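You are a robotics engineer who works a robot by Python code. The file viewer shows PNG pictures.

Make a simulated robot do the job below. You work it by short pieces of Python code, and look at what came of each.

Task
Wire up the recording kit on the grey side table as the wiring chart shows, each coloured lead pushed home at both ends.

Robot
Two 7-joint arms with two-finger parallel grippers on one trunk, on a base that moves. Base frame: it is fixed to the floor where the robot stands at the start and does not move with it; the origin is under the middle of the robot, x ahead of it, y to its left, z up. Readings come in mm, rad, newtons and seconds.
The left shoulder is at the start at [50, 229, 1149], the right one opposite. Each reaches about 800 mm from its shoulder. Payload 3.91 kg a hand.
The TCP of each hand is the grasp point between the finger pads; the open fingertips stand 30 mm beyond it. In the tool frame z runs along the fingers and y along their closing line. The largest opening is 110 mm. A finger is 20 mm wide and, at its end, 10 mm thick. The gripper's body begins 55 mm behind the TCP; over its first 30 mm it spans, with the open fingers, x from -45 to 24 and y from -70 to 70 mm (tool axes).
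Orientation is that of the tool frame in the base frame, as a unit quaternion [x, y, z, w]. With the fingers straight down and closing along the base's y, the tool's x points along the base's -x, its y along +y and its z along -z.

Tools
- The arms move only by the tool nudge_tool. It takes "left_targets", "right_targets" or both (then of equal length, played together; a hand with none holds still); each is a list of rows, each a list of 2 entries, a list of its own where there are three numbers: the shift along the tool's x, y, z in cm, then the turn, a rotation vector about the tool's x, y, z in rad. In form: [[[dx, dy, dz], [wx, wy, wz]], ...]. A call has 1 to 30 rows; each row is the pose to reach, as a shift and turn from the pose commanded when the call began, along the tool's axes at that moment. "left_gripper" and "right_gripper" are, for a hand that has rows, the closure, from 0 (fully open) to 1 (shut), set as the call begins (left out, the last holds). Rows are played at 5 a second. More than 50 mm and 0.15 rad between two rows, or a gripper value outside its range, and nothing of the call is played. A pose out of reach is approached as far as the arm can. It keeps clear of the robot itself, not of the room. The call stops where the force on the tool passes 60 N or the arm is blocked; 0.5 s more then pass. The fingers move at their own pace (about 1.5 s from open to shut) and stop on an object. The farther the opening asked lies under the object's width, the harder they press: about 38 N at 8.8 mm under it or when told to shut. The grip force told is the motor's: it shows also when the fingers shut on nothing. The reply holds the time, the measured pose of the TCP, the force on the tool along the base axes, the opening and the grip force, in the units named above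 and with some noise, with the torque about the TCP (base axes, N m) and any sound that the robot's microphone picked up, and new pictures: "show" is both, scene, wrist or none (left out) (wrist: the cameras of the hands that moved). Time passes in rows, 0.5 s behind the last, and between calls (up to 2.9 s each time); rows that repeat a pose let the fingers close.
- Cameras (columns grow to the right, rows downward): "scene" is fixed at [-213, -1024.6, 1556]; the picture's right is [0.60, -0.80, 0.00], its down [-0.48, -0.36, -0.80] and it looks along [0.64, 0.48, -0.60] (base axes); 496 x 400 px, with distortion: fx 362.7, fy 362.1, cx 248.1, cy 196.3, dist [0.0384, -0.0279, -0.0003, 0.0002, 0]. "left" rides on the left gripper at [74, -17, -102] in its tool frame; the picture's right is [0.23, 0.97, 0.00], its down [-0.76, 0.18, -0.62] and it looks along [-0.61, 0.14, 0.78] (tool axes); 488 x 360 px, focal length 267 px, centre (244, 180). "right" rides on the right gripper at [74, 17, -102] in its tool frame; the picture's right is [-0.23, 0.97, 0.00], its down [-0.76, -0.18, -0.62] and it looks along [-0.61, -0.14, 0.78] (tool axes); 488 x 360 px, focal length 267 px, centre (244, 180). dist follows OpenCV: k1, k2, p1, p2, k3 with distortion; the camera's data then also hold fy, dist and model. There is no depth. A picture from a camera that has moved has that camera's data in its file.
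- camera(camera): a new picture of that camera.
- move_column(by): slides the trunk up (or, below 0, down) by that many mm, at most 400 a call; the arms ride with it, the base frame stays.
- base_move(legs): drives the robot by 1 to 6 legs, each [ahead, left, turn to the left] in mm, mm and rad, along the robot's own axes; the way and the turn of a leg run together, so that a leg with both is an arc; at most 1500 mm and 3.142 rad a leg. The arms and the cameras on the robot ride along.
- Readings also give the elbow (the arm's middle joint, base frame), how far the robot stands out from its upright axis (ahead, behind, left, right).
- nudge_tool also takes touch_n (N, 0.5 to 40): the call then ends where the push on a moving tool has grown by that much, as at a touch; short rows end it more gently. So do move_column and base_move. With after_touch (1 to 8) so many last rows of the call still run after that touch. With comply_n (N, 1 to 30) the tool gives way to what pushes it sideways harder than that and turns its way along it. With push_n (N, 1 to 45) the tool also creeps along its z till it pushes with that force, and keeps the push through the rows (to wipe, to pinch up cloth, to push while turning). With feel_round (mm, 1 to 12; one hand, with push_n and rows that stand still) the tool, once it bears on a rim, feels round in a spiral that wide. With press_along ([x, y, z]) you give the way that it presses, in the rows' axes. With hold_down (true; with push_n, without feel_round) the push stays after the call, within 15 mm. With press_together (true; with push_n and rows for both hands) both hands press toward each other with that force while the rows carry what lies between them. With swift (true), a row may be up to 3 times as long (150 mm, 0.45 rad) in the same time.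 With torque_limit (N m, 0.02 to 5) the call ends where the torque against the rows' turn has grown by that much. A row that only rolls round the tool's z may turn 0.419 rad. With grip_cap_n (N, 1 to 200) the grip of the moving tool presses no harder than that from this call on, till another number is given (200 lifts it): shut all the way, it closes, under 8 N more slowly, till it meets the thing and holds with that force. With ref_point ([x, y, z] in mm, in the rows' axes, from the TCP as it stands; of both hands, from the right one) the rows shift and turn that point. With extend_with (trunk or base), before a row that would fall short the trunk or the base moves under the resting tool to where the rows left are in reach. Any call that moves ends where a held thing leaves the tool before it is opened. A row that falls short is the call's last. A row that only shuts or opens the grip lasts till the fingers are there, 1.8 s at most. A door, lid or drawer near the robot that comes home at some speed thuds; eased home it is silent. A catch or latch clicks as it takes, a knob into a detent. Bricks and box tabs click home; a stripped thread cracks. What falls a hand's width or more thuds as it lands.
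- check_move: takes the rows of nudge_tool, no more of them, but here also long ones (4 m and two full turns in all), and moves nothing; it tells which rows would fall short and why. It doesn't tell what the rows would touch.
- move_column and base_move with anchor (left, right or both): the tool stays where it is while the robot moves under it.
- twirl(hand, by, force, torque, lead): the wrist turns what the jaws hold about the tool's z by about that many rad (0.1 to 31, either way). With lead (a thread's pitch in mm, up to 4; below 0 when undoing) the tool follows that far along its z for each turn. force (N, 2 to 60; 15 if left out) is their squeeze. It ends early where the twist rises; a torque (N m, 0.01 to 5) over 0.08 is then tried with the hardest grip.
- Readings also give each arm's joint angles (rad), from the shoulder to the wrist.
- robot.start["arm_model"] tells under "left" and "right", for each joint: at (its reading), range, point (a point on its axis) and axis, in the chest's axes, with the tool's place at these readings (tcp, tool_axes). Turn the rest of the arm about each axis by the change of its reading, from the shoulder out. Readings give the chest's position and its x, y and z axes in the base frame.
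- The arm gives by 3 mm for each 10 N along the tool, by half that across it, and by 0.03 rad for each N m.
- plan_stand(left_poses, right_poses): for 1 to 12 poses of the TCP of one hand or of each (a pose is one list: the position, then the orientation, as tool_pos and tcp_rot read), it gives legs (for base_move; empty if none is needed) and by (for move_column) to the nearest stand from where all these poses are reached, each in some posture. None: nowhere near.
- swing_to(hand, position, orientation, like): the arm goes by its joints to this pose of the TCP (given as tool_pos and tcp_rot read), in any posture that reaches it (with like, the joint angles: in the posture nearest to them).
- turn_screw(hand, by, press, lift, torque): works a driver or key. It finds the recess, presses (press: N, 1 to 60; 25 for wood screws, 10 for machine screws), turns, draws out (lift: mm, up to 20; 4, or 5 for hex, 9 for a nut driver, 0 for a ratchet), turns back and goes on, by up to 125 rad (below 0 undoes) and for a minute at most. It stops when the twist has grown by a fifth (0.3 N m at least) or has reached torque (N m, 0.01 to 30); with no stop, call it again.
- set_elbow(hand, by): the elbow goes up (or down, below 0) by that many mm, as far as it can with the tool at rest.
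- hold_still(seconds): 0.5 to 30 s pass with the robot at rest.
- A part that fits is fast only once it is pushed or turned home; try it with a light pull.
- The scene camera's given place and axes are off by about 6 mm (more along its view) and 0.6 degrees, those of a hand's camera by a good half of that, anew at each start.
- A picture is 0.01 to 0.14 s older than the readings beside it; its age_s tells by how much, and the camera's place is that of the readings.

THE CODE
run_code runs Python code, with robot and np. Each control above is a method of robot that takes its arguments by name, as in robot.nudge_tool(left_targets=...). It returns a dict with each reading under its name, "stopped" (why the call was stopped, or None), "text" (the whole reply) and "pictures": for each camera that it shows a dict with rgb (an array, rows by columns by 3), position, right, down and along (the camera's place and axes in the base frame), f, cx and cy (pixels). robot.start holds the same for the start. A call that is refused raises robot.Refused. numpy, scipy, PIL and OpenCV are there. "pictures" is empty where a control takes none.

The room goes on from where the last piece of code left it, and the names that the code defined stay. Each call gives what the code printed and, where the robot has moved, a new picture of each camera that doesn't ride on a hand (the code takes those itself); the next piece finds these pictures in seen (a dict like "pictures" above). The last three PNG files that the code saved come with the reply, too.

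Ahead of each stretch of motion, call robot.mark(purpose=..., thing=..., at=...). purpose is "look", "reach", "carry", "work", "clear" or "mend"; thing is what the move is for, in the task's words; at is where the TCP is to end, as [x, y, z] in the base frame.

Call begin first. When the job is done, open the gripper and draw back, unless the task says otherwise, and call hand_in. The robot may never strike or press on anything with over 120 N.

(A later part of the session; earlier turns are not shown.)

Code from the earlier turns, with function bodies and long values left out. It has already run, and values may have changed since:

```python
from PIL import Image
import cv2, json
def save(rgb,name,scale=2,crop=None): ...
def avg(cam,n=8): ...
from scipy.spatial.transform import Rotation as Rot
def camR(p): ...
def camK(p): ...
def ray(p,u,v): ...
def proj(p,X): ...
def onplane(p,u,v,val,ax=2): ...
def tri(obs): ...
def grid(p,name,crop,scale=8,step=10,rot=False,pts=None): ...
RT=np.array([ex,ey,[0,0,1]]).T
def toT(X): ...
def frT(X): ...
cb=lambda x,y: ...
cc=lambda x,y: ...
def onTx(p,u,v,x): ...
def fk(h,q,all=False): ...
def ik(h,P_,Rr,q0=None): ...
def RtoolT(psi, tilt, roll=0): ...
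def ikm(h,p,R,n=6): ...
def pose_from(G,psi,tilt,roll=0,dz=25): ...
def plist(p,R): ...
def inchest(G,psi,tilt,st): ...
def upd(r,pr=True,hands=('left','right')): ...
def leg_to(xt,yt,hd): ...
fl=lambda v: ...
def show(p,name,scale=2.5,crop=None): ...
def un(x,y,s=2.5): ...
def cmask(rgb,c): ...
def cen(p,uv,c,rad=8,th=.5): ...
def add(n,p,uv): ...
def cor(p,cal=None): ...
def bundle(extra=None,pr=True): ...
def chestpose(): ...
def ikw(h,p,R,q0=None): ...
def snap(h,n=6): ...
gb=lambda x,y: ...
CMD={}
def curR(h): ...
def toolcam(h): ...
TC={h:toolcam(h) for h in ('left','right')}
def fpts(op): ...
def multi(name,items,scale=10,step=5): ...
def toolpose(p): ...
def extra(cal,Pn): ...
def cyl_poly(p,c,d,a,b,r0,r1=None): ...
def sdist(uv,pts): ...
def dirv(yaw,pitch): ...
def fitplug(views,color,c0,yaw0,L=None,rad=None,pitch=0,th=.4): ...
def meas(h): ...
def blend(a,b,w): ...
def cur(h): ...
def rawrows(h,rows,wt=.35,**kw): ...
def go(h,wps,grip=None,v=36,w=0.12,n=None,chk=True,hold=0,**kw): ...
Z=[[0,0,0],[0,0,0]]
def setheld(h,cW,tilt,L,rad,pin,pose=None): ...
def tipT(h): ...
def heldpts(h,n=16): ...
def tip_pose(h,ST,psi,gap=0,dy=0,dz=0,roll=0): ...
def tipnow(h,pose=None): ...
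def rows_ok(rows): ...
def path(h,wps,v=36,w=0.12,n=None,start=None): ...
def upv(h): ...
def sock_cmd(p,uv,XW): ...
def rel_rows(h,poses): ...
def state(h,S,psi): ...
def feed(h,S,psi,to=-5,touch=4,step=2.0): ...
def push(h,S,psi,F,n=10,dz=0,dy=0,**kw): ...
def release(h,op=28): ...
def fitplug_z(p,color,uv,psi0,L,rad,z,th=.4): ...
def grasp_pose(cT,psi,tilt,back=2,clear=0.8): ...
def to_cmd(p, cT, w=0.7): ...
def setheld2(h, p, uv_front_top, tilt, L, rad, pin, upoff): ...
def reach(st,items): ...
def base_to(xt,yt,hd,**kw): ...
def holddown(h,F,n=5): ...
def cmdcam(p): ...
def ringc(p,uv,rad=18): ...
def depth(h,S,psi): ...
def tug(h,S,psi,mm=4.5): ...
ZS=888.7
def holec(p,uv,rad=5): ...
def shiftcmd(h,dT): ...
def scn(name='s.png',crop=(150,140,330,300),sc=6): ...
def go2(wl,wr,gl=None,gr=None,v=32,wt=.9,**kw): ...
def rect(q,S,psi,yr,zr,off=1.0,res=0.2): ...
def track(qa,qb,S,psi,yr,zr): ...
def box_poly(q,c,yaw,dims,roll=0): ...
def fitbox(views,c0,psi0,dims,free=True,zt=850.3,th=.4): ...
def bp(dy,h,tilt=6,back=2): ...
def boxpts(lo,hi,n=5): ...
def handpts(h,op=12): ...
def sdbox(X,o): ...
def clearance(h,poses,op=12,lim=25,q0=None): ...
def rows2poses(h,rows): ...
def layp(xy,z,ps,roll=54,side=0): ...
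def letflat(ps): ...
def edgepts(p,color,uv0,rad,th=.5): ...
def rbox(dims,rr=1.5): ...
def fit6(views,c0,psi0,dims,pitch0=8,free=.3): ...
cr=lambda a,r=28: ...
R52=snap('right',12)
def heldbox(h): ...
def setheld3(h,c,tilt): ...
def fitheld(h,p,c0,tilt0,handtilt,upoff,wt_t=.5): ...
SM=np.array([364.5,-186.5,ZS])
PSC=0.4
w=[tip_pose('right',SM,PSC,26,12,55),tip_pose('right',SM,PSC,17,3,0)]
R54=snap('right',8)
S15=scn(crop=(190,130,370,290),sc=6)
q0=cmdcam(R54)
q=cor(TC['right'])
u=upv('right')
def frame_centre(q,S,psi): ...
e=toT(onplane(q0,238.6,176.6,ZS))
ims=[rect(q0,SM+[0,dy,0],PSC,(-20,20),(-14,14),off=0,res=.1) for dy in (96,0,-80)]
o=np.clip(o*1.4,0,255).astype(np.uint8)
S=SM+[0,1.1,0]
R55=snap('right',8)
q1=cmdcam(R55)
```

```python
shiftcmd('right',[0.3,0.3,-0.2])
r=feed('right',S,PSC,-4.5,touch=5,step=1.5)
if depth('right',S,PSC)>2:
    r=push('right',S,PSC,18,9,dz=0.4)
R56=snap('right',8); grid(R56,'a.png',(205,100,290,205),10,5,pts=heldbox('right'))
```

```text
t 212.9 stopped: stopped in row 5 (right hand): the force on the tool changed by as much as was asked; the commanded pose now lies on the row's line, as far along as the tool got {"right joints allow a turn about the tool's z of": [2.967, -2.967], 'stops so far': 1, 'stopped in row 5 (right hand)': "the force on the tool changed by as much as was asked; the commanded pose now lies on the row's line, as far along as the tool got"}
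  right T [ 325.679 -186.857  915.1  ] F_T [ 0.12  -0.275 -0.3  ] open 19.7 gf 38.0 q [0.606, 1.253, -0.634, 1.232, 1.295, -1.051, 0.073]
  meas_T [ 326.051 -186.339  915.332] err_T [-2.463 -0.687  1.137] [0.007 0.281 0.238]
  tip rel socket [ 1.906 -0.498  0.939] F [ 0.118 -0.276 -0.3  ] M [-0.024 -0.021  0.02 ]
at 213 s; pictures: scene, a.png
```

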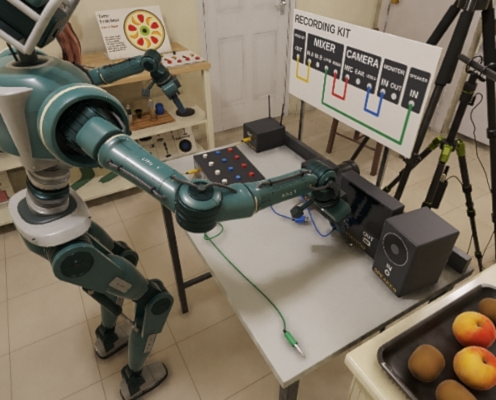

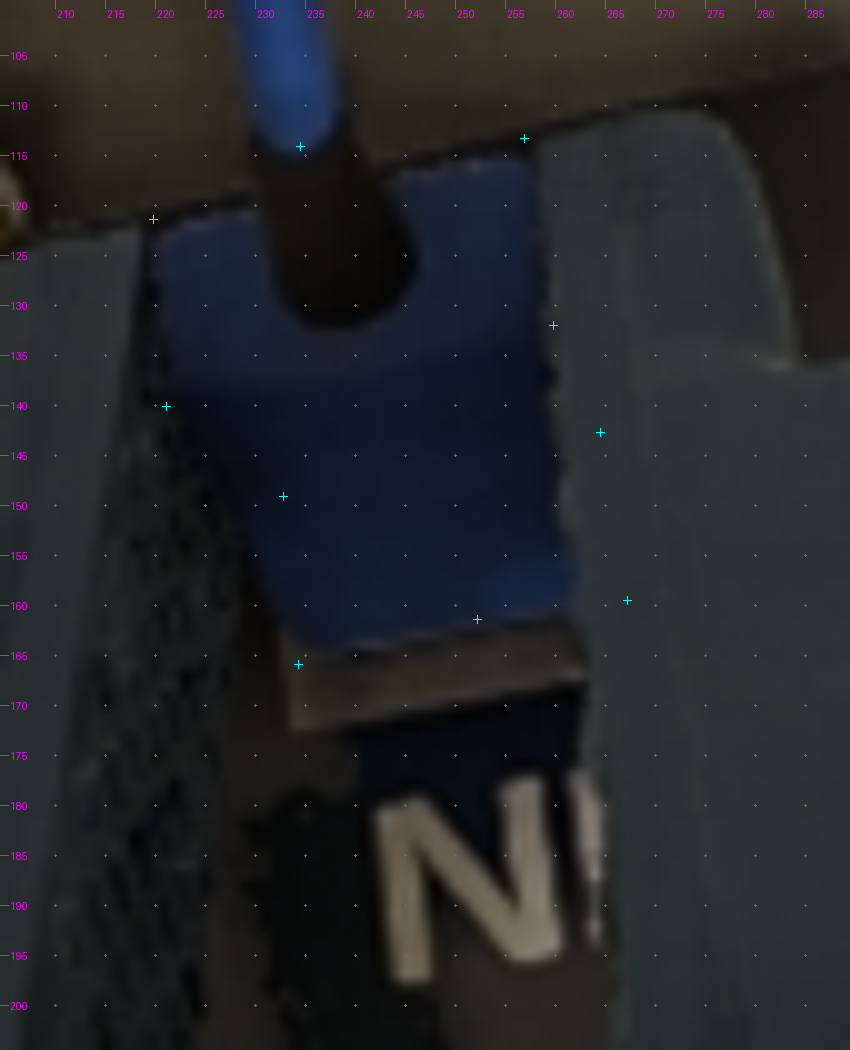

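```python
r=push('right',S,PSC,18,9,dz=0.2,dy=-0.2)
R56=snap('right',8); grid(R56,'a.png',(205,100,290,205),10,5,pts=heldbox('right'))
```

```text
t 215.0 stopped: None {'left_mean force': [-0.03, -0.12, 0.07], 'right_mean force': [-12.18, 5.54, 1.8], "right joints allow a turn about the tool's z of": [2.967, -2.967], 'heard': 'snap', 'stops so far': 1}
  right T [ 332.    -185.834  916.1  ] F_T [-19.732   1.18    1.8  ] open 19.7 gf 37.8 q [0.653, 1.21, -0.637, 1.175, 1.276, -1.087, 0.038]
  meas_T [ 331.933 -185.856  915.303] err_T [ 5.879  0.683 -0.229] [0.073 0.744 0.038]
  tip rel socket [7.455 0.005 0.388] F [-19.724   1.318   1.8  ] M [0.023 0.326 0.09 ]
at 215 s; pictures: scene, a.png
```

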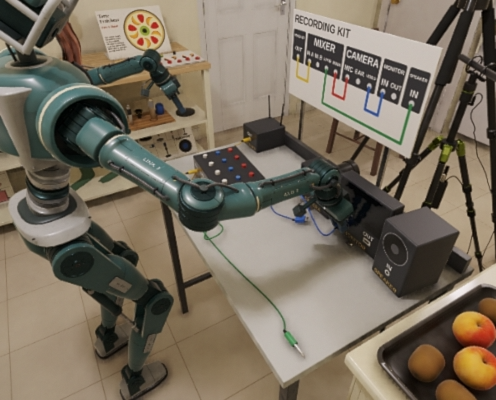

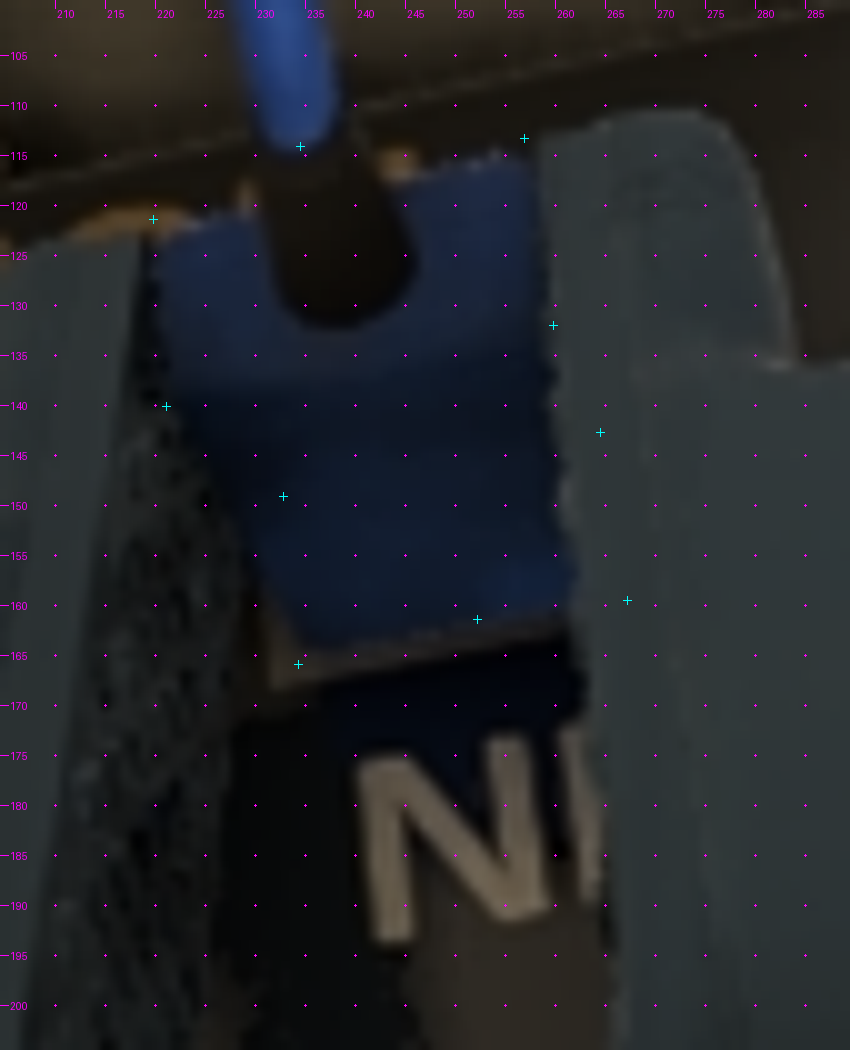

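```python
r=tug('right',S,PSC,12)
if depth('right',S,PSC)>6:
    robot.mark(purpose='clear',thing='blue plug in monitor IN',at=fl(CMD['right'][0]+[0,0,40]))
    release('right',33)
    b2=toT(onplane(cor(S15),300,219,858)); pb2=-50; d=dirv(np.radians(pb2),0); print(b2)
    robot.mark(purpose='reach',thing='other blue plug',at=fl(grasp_pose(b2,pb2,10)[0]))
    p,R=CMD['right']
    w=[(p-R[:,2]*40,R),pose_from((285,-125,975),-25,16,dz=28),pose_from(b2-25*d+[0,0,110],pb2,10,dz=28)]
    print(clearance('right',rows2poses('right',path('right',w,22)),33))
    r=go('right',w,v=22,wt=.9)
    R57=snap('right',8); show(R57,'r.png'); S16=scn(crop=(230,150,370,270),sc=7)
```

```text
t 215.7 stopped: None {"right joints allow a turn about the tool's z of": [2.967, -2.967], 'stops so far': 1}
  right T [ 331.129 -185.342  914.5  ] F_T [ 7.439 -2.527  0.   ] open 19.7 gf 37.9 q [0.607, 1.243, -0.628, 1.223, 1.285, -1.038, 0.072]
  meas_T [ 331.248 -186.035  914.405] err_T [11.312 -0.037 -1.112] [-0.047 -1.735 -0.19 ]
  tip rel socket [ 7.544 -0.33   0.714] F [ 7.422 -2.579  0.   ] M [-0.054 -0.154 -0.08 ]
t 217.2 stopped: None {'left_mean force': [-0.07, -0.05, -0.32], 'right_mean force': [-0.28, -0.54, 0.16], "right joints allow a turn about the tool's z of": [2.967, -2.967], 'stops so far': 1}
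  right T [ 331.141 -185.118  914.4  ] F_T [-0.384  0.378  0.   ] open 32.8 gf 0.1 q [0.613, 1.236, -0.628, 1.216, 1.281, -1.038, 0.07]
  meas_T [ 331.281 -185.773  914.305] err_T [ 0.033  0.263 -0.1  ] [-0.005  0.028 -0.043]
[291.243 -80.809 858.   ]
{('body', 'mon'): 20.7, ('fing', 'mon'): 15.4}
t 220.1 stopped: None {"right joints allow a turn about the tool's z of": [1.745, -4.363], 'stops so far': 1}
  right T [268.576 -59.028 997.6  ] F_T [ 0.453 -0.784 -0.5  ] open 32.8 gf 0.1 q [0.831, 1.105, -0.611, 1.604, 1.091, -1.82, 1.347]
  meas_T [268.903 -59.444 997.847] err_T [-3.146 -1.511  2.272] [-0.028  0.738 -0.119]
at 220 s; pictures: scene, r.png, s.png
```

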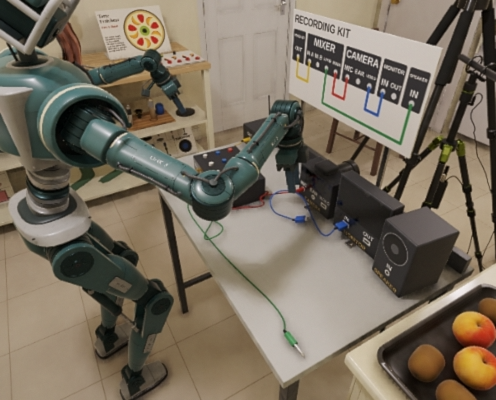

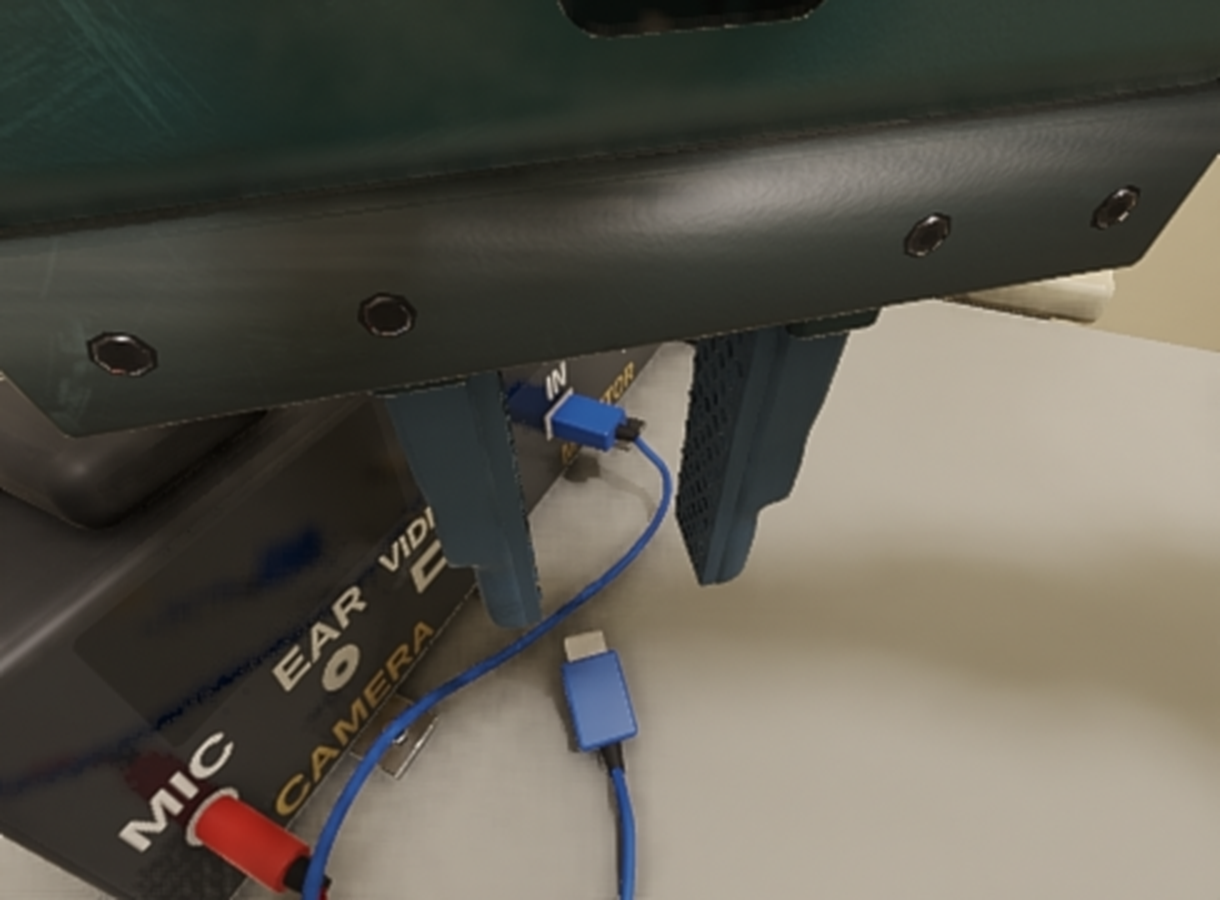

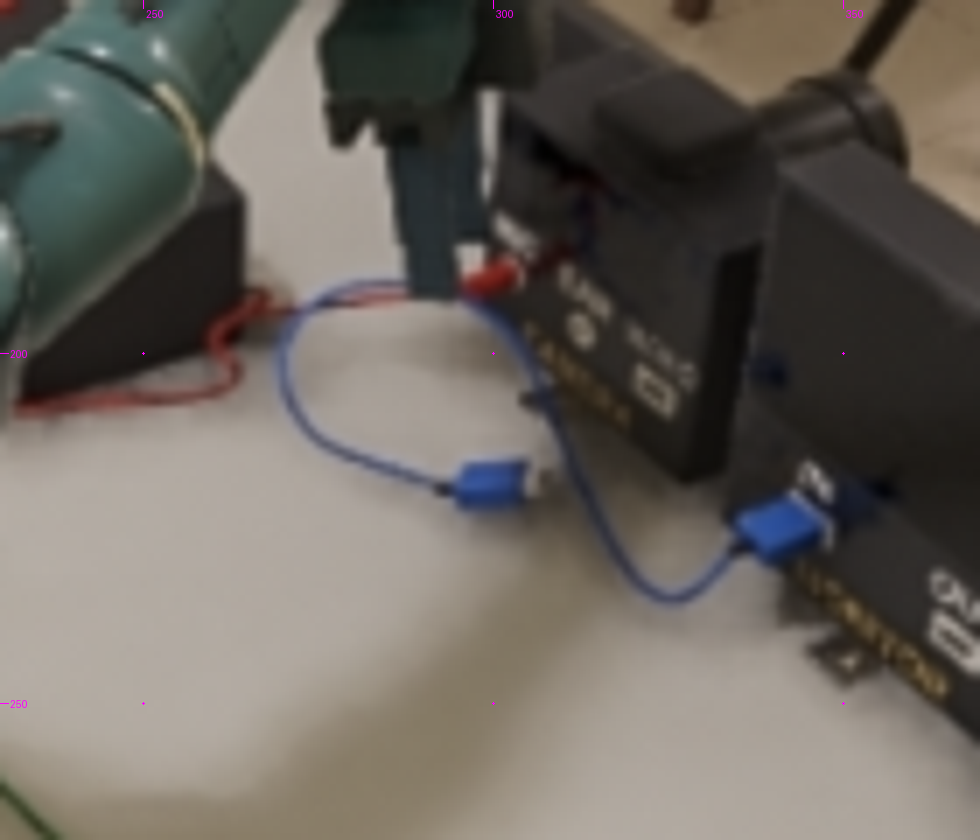

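```python
c0=toT(onplane(cor(R57),*un(599,700),858))
x,pl=fit6([R57,S16],c0,-52,np.array([28.2,19.9,11.9]),0,free=3)
multi('a.png',[(p,cr(a),a) for p,a in zip([R57,S16],pl)],10,100)
m=cmask(S16['rgb'],'blue').astype(np.float32)
for a in [(668,490),(620,570),(560,617),(480,668),(400,722),(335,815)]:
    zs=np.arange(852,930,1.); X=np.array([onplane(cor(R57),*un(*a),z) for z in zs]); uv=proj(cor(S16),X).astype(np.float32)
    v=cv2.remap(m,uv[None,:,0],uv[None,:,1],cv2.INTER_LINEAR)[0]
    print(a,[toT(X[i]).round(0) for i in range(1,len(v)-1) if v[i]>v[i-1] and v[i]>=v[i+1] and v[i]>.1])
```

```text
c [288.084 -78.713 868.8  ] yaw,pitch,roll [-47.282 -19.978   1.512] [28.113 20.093 11.844] [-0.   0.1 -0.   2.8] rms 0.21 low 858.7
(668, 490) [array([ 306., -182.,  869.])]
(620, 570) [array([ 309., -138.,  860.]), array([ 307., -135.,  865.]), array([ 306., -132.,  869.])]
(560, 617) [array([ 321., -108.,  858.]), array([ 319., -106.,  862.]), array([ 317., -103.,  867.]), array([ 315., -100.,  873.])]
(480, 668) [array([328., -68., 877.]), array([325., -65., 883.]), array([307., -50., 921.]), array([305., -49., 924.])]
(400, 722) [array([337., -39., 883.]), array([334., -38., 888.]), array([330., -36., 895.]), array([328., -35., 899.]), array([326., -33., 903.])]
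(335, 815) [array([333.,  -9., 888.]), array([314.,  -4., 923.])]
at 220 s; pictures: a.png
```

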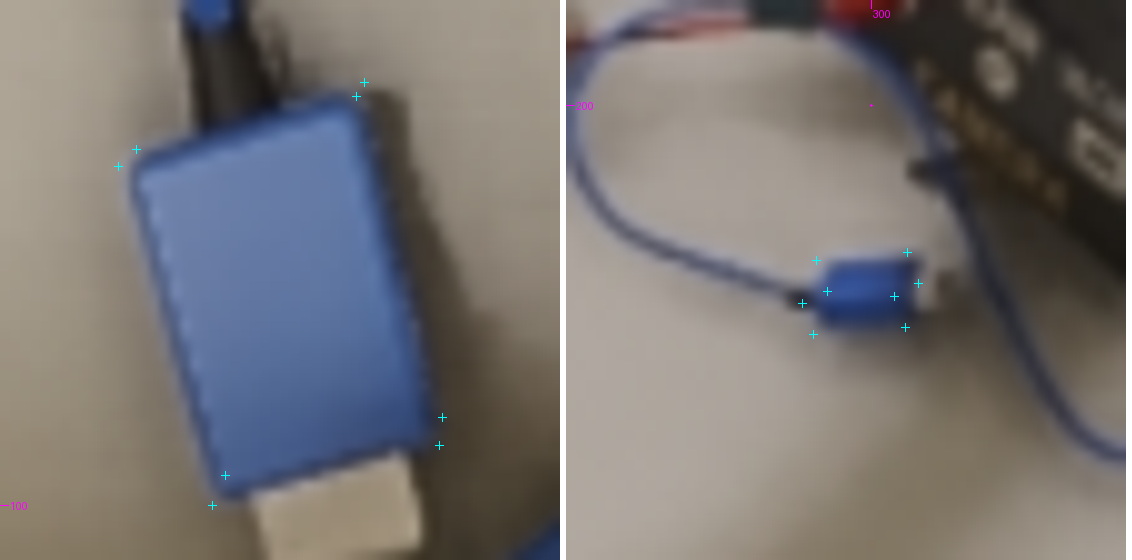

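```python
b2=toT(onplane(cor(R57),*proj(cor(R57),x[:3]),862)); pb2=-47.3; b2=to_cmd(R57,b2,1); print(b2)
def bg(c,ps,pitch,tilt,back=6,dz=28): return pose_from(c-back*dirv(np.radians(ps),np.radians(pitch)),ps,tilt,dz=dz)
tg=bg(b2,pb2,20,38); print(clearance('right',[tg],33))
pre=(tg[0]+RT@(-14*dirv(np.radians(pb2),0))+[0,0,40],tg[1]); print(clearance('right',rows2poses('right',path('right',[pre],20)),33))
r=go('right',[pre],v=20,wt=.9)
R58=snap('right',8); show(R58,'r.png'); S17=scn(crop=(230,150,370,270),sc=7)
x,pl=fit6([R57,R58,S16],b2,pb2,np.array([28.2,19.9,11.9]),-20,free=3)
multi('a.png',[(p,cr(a),a) for p,a in zip([R57,R58],pl)],10,100)
```

```text
[289.938 -81.402 862.   ]
{('cam', 'mixer'): -3.8, ('cam', 'knobs'): 18.0, ('fing', 'table'): 1.9}
{('cam', 'mixer'): 8.0, ('cam', 'knobs'): 8.4}
t 221.9 stopped: None {"right joints allow a turn about the tool's z of": [2.793, -4.887], 'stops so far': 1}
  right T [264.845 -54.003 921.3  ] F_T [-0.407 -0.069 -0.5  ] open 32.8 gf 0.0 q [0.595, 1.131, -0.785, 1.861, 0.524, -1.573, 1.627]
  meas_T [265.104 -53.989 920.638] err_T [ 0.175  0.312 -1.374] [ 0.337 -0.174  0.16 ]
c [292.673 -83.471 863.997] yaw,pitch,roll [-48.696 -17.612  -9.781] [28.809 20.387 12.314] [-2.3 -3.8 -1.3 -7.1 -2.6  1. ] rms 0.46 low 852.9
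at 222 s; pictures: scene, r.png, s.png, a.png
```

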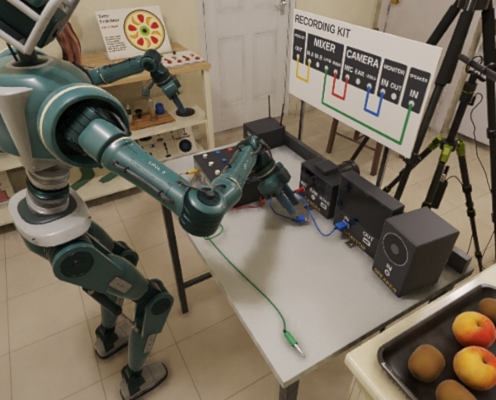

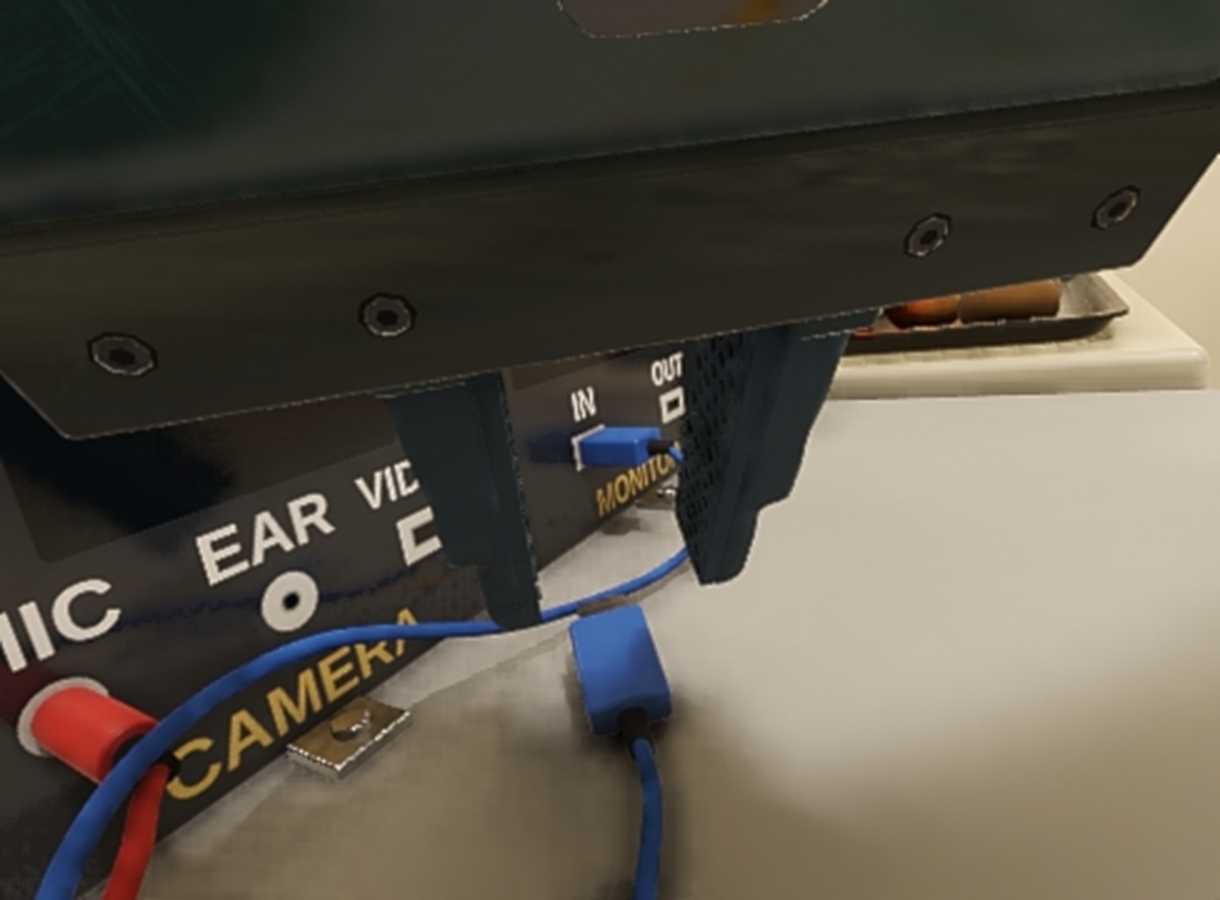

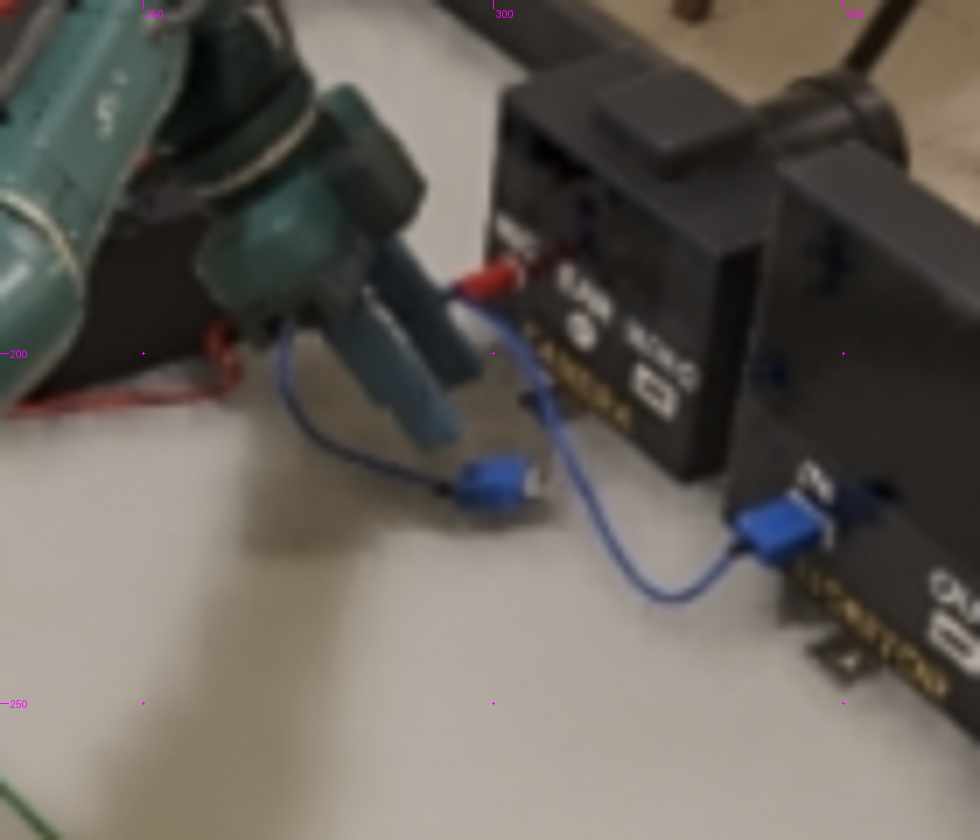

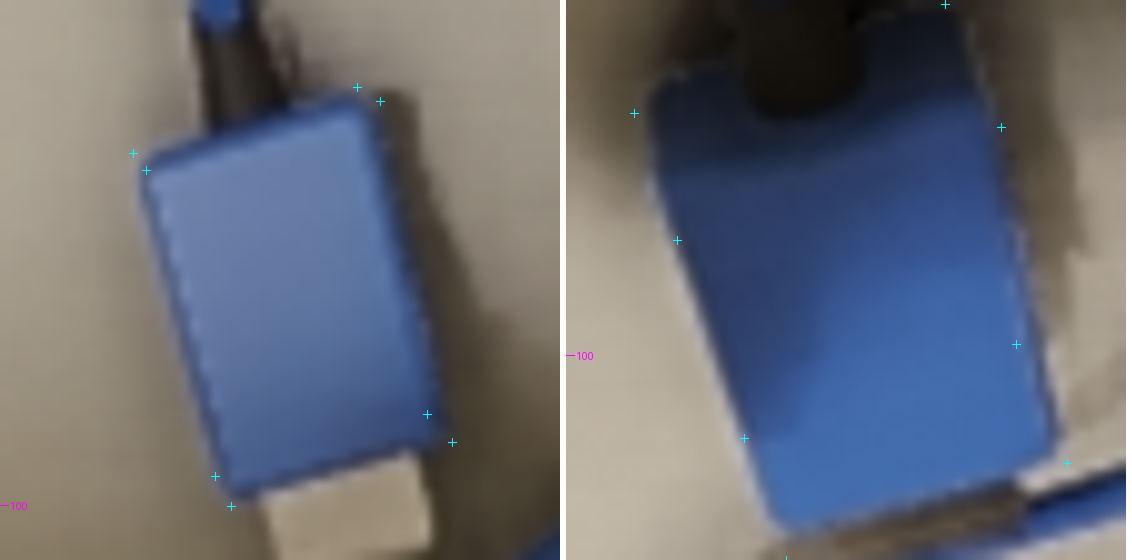

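```python
R58=snap('right',10); S17=scn(crop=(270,195,330,245),sc=14)
x,pl=fit6([R58,S17],toT(onplane(cor(R58),*un(622,672),862)),pb2,np.array([28.2,19.9,11.9]),-20,free=5)
multi('a.png',[(p,cr(a,34),a) for p,a in zip([R58,S17],pl)],9,100)
print('tail',toT(x[:3]-24*Rot.from_euler('ZYX',x[3:6]).as_matrix()[:,0]), toT(tri([(cor(R57),*un(617,769)),(cor(R58),*un(642,738))])[0]))
for ps in (-38,-34,-30): print(ps,clearance('right',[bg(toT(x[:3]),ps,20,38)],38))
```

```text
c [291.334 -81.111 859.795] yaw,pitch,roll [-47.404 -24.253   0.371] [28.191 19.952 11.889] [ 0.   0.  -0.4  0. ] rms 0.32 low 849.1
tail [276.524 -65.003 849.937] [275.936 -66.476 853.229]
-38 {('cam', 'mixer'): 12.9, ('fing', 'table'): -0.3}
-34 {('cam', 'mixer'): 21.4, ('fing', 'table'): -0.3}
-30 {('fing', 'table'): -0.3}
at 222 s; pictures: s.png, a.png
```

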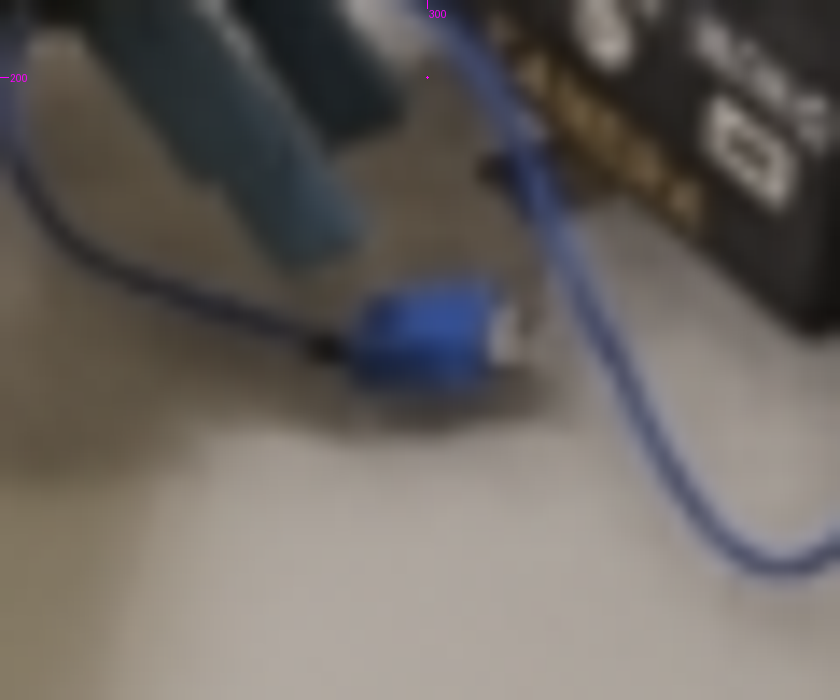

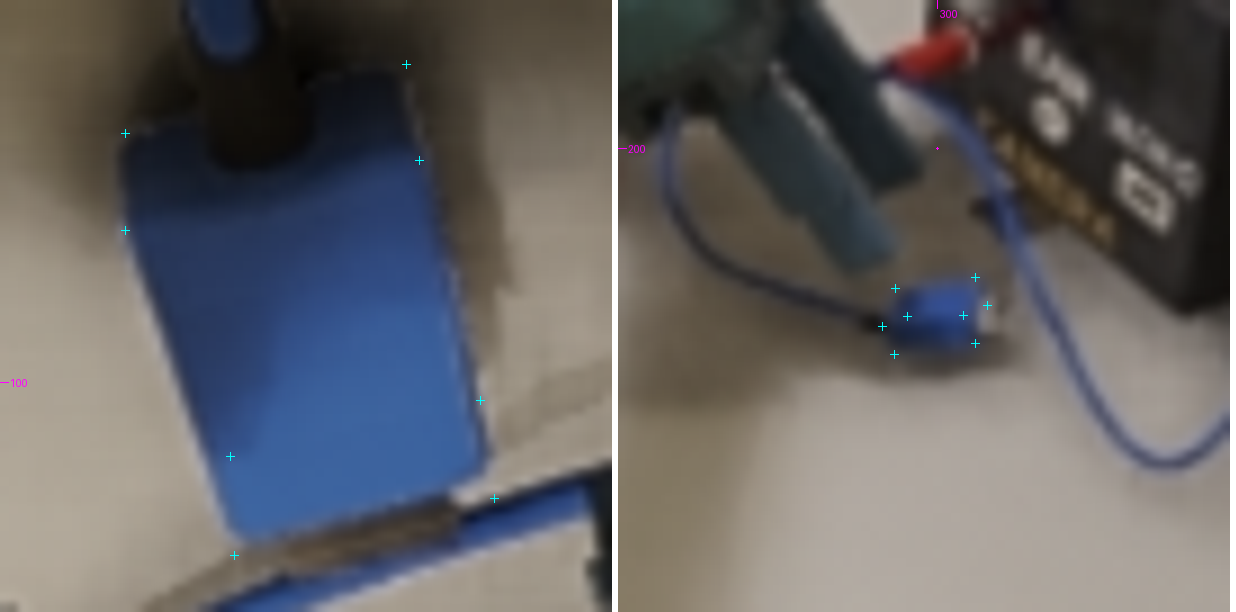

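```python
b2=to_cmd(R58,np.array([290.3,-81,862.5]),1); tg=bg(b2,-36,24,42,back=5,dz=28); print(clearance('right',[tg],38))
r=go('right',[(tg[0]+RT@[-5,4,20],tg[1]),tg],grip=37,v=14,touch_n=3,wt=.7)
R59=snap('right',8); show(R59,'r.png')
```

```text
{('cam', 'mixer'): 16.1, ('fing', 'table'): 2.0}
t 224.2 stopped: None {"right joints allow a turn about the tool's z of": [2.793, -4.887], 'stops so far': 1}
  right T [269.508 -67.135 882.6  ] F_T [0.463 1.186 0.3  ] open 36.7 gf 0.0 q [0.51, 1.19, -0.862, 1.831, 0.415, -1.3, 1.576]
  meas_T [269.916 -67.414 882.245] err_T [-1.214 -0.117  0.971] [ 0.042  0.299 -0.083]
at 224 s; pictures: scene, r.png
```

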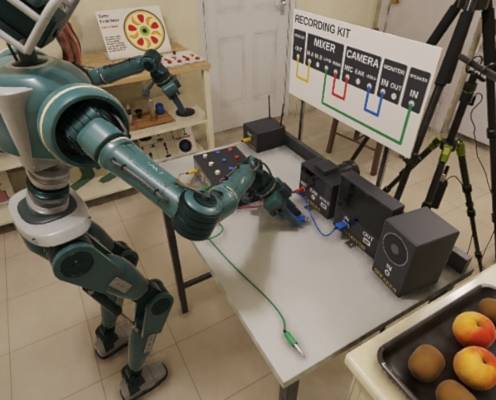

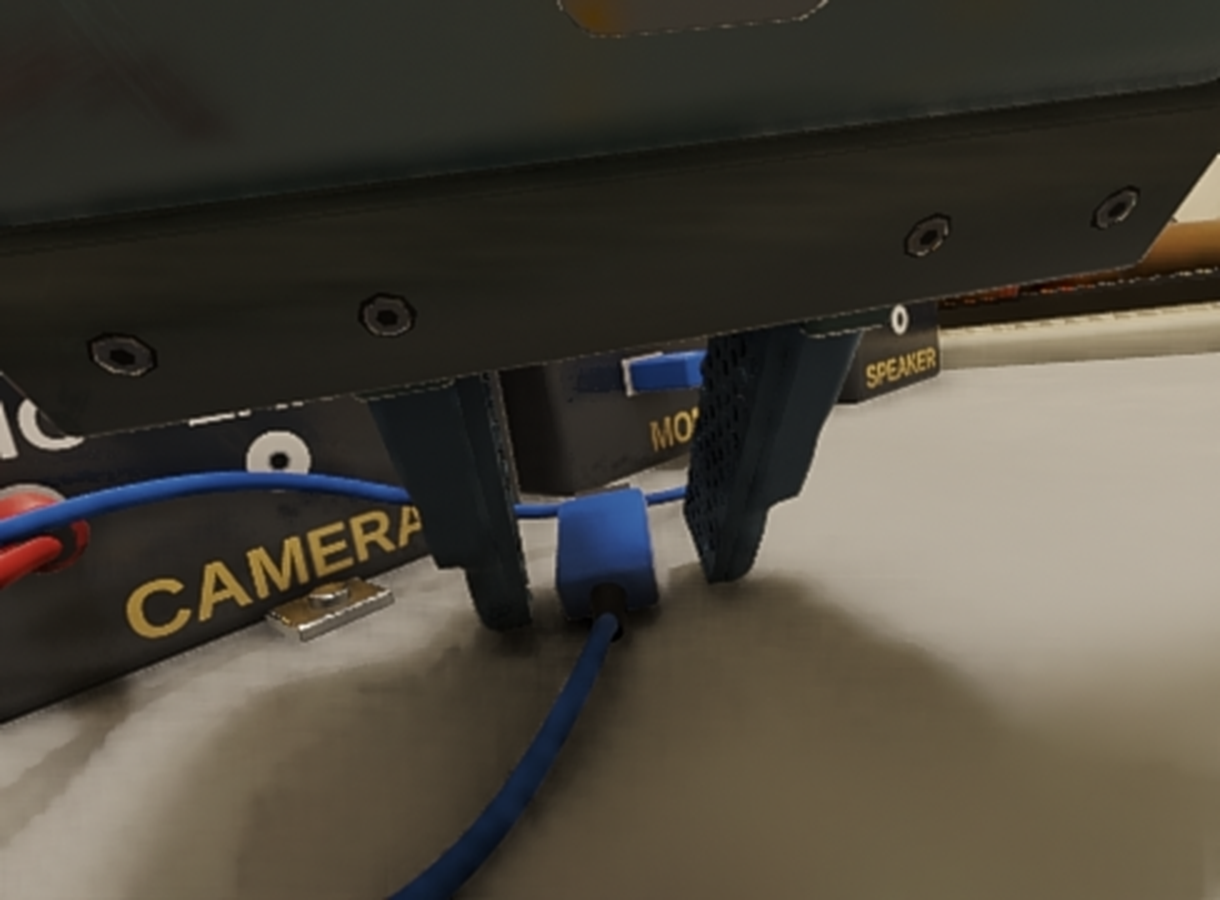

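```python
r=rawrows('right',[Z],right_gripper=1.0)
R60=snap('right',12); ZPK=CMD['right'][0][2]
xh=fitheld('right',R60,np.array([-4,0,29.]),19,42,-(ZPK-862.5)-1.2,0.05); setheld3('right',xh[:3],xh[3])
multi('a.png',[(R52,(210,100,280,180),None),(R60,(210,100,280,180),heldbox('right'))],10,5)
```

```text
t 224.9 stopped: None {'left_mean force': [0.03, 0.12, 0.19], 'right_mean force': [0.42, 0.14, 0.51], "right joints allow a turn about the tool's z of": [2.793, -4.887], 'stops so far': 1}
  right T [269.244 -67.032 882.8  ] F_T [ 0.47  -1.322  1.7  ] open 19.9 gf 37.8 q [0.506, 1.19, -0.864, 1.834, 0.401, -1.3, 1.585]
  meas_T [269.852 -66.933 881.826] err_T [-0.428  0.446 -0.128] [-0.149 -0.337  0.098]
held fit [-8.258 -1.769 35.548 26.11  -1.17 ] up -20.891849493912805 rms 0.6249481972696226
at 225 s; pictures: scene, a.png
```

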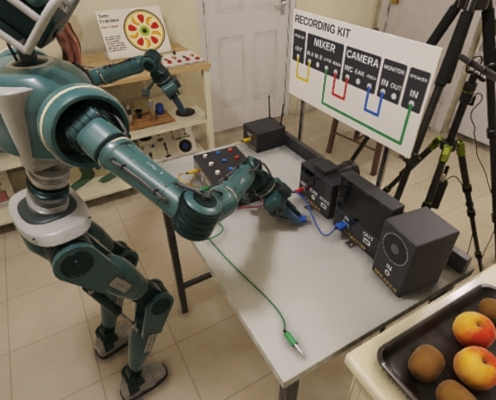

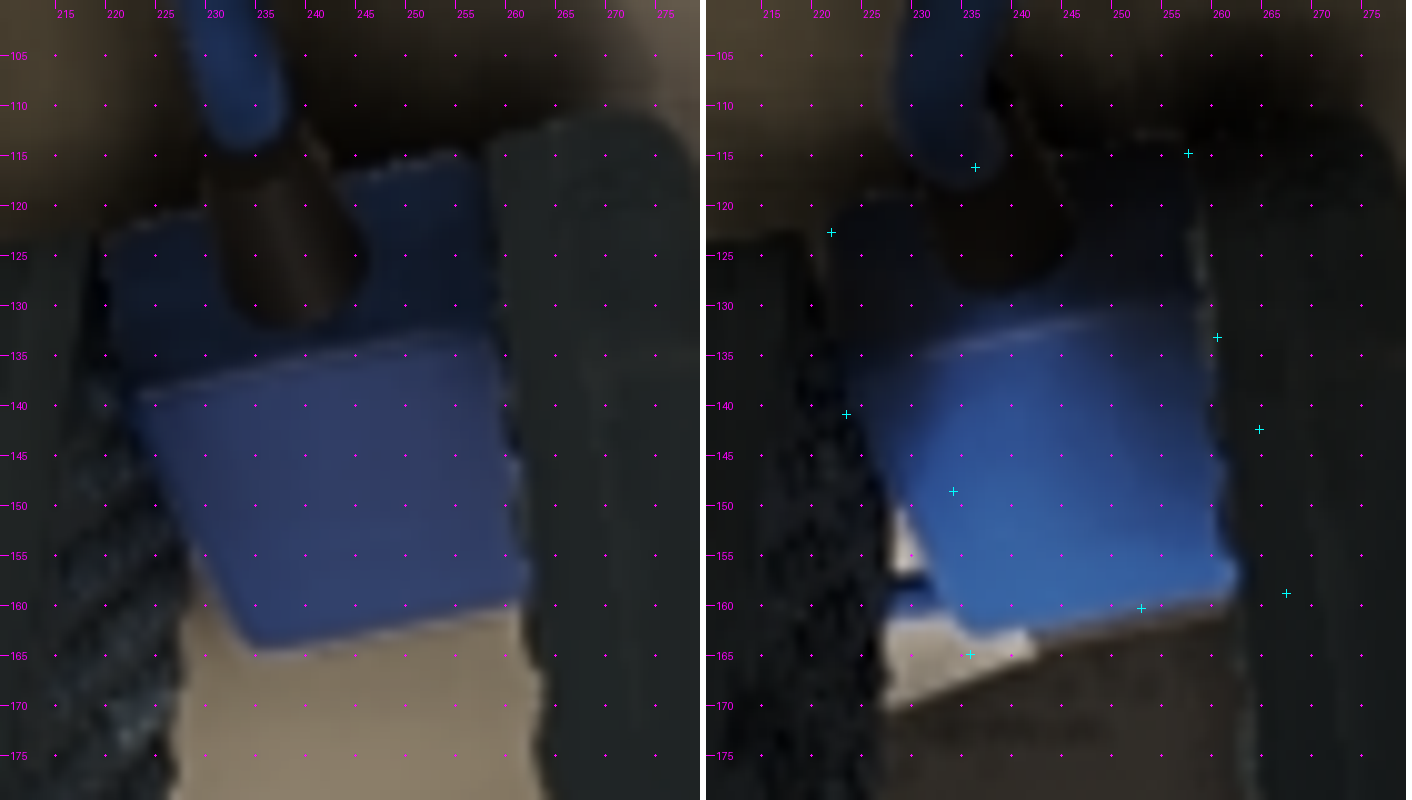

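```python
setheld3('right',[-7,0,34.8],22.5)
SV=np.array([363.8,-90.5,ZS])
robot.mark(purpose='carry',thing='blue lead plug to camera VIDEO',at=fl(tip_pose('right',SV,PSC,2)[0]))
p,R=CMD['right']
w=[(p+RT@[-3,0,22],R),pose_from((290,-90,908),-15,28,dz=28),tip_pose('right',SV,PSC,16,1,10),tip_pose('right',SV,PSC,13,3,0)]
print(clearance('right',rows2poses('right',path('right',w,16))+[tip_pose('right',SV,PSC,-9)],20))
r=go('right',w,v=16,wt=.8)
R61=snap('right',12); show(R61,'r.png'); S18=scn(crop=(250,170,350,250),sc=10); print(tipnow('right'))
multi('a.png',[(R54,(210,100,280,195),None),(R61,(210,100,280,195),np.r_[heldbox('right'),[proj(cmdcam(R61),frT(SV))]])],10,5)
```

```text
{('cam', 'mixer'): 15.8, ('fing', 'table'): 8.0, ('body', 'camera'): 20.5, ('body', 'mon'): 14.4, ('fing', 'camera'): 14.7}
t 227.5 stopped: None {"right joints allow a turn about the tool's z of": [2.618, -3.491], 'stops so far': 1}
  right T [307.305 -87.367 918.1  ] F_T [ 0.441 -1.008 -0.1  ] open 19.9 gf 37.7 q [0.679, 1.244, -0.771, 1.531, 1.154, -1.138, 0.442]
  meas_T [308.39  -86.611 917.954] err_T [ 0.394  1.278 -0.218] [-0.075 -0.059 -0.145]
[351.205 -86.46  888.526]
at 228 s; pictures: scene, r.png, s.png, a.png
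```

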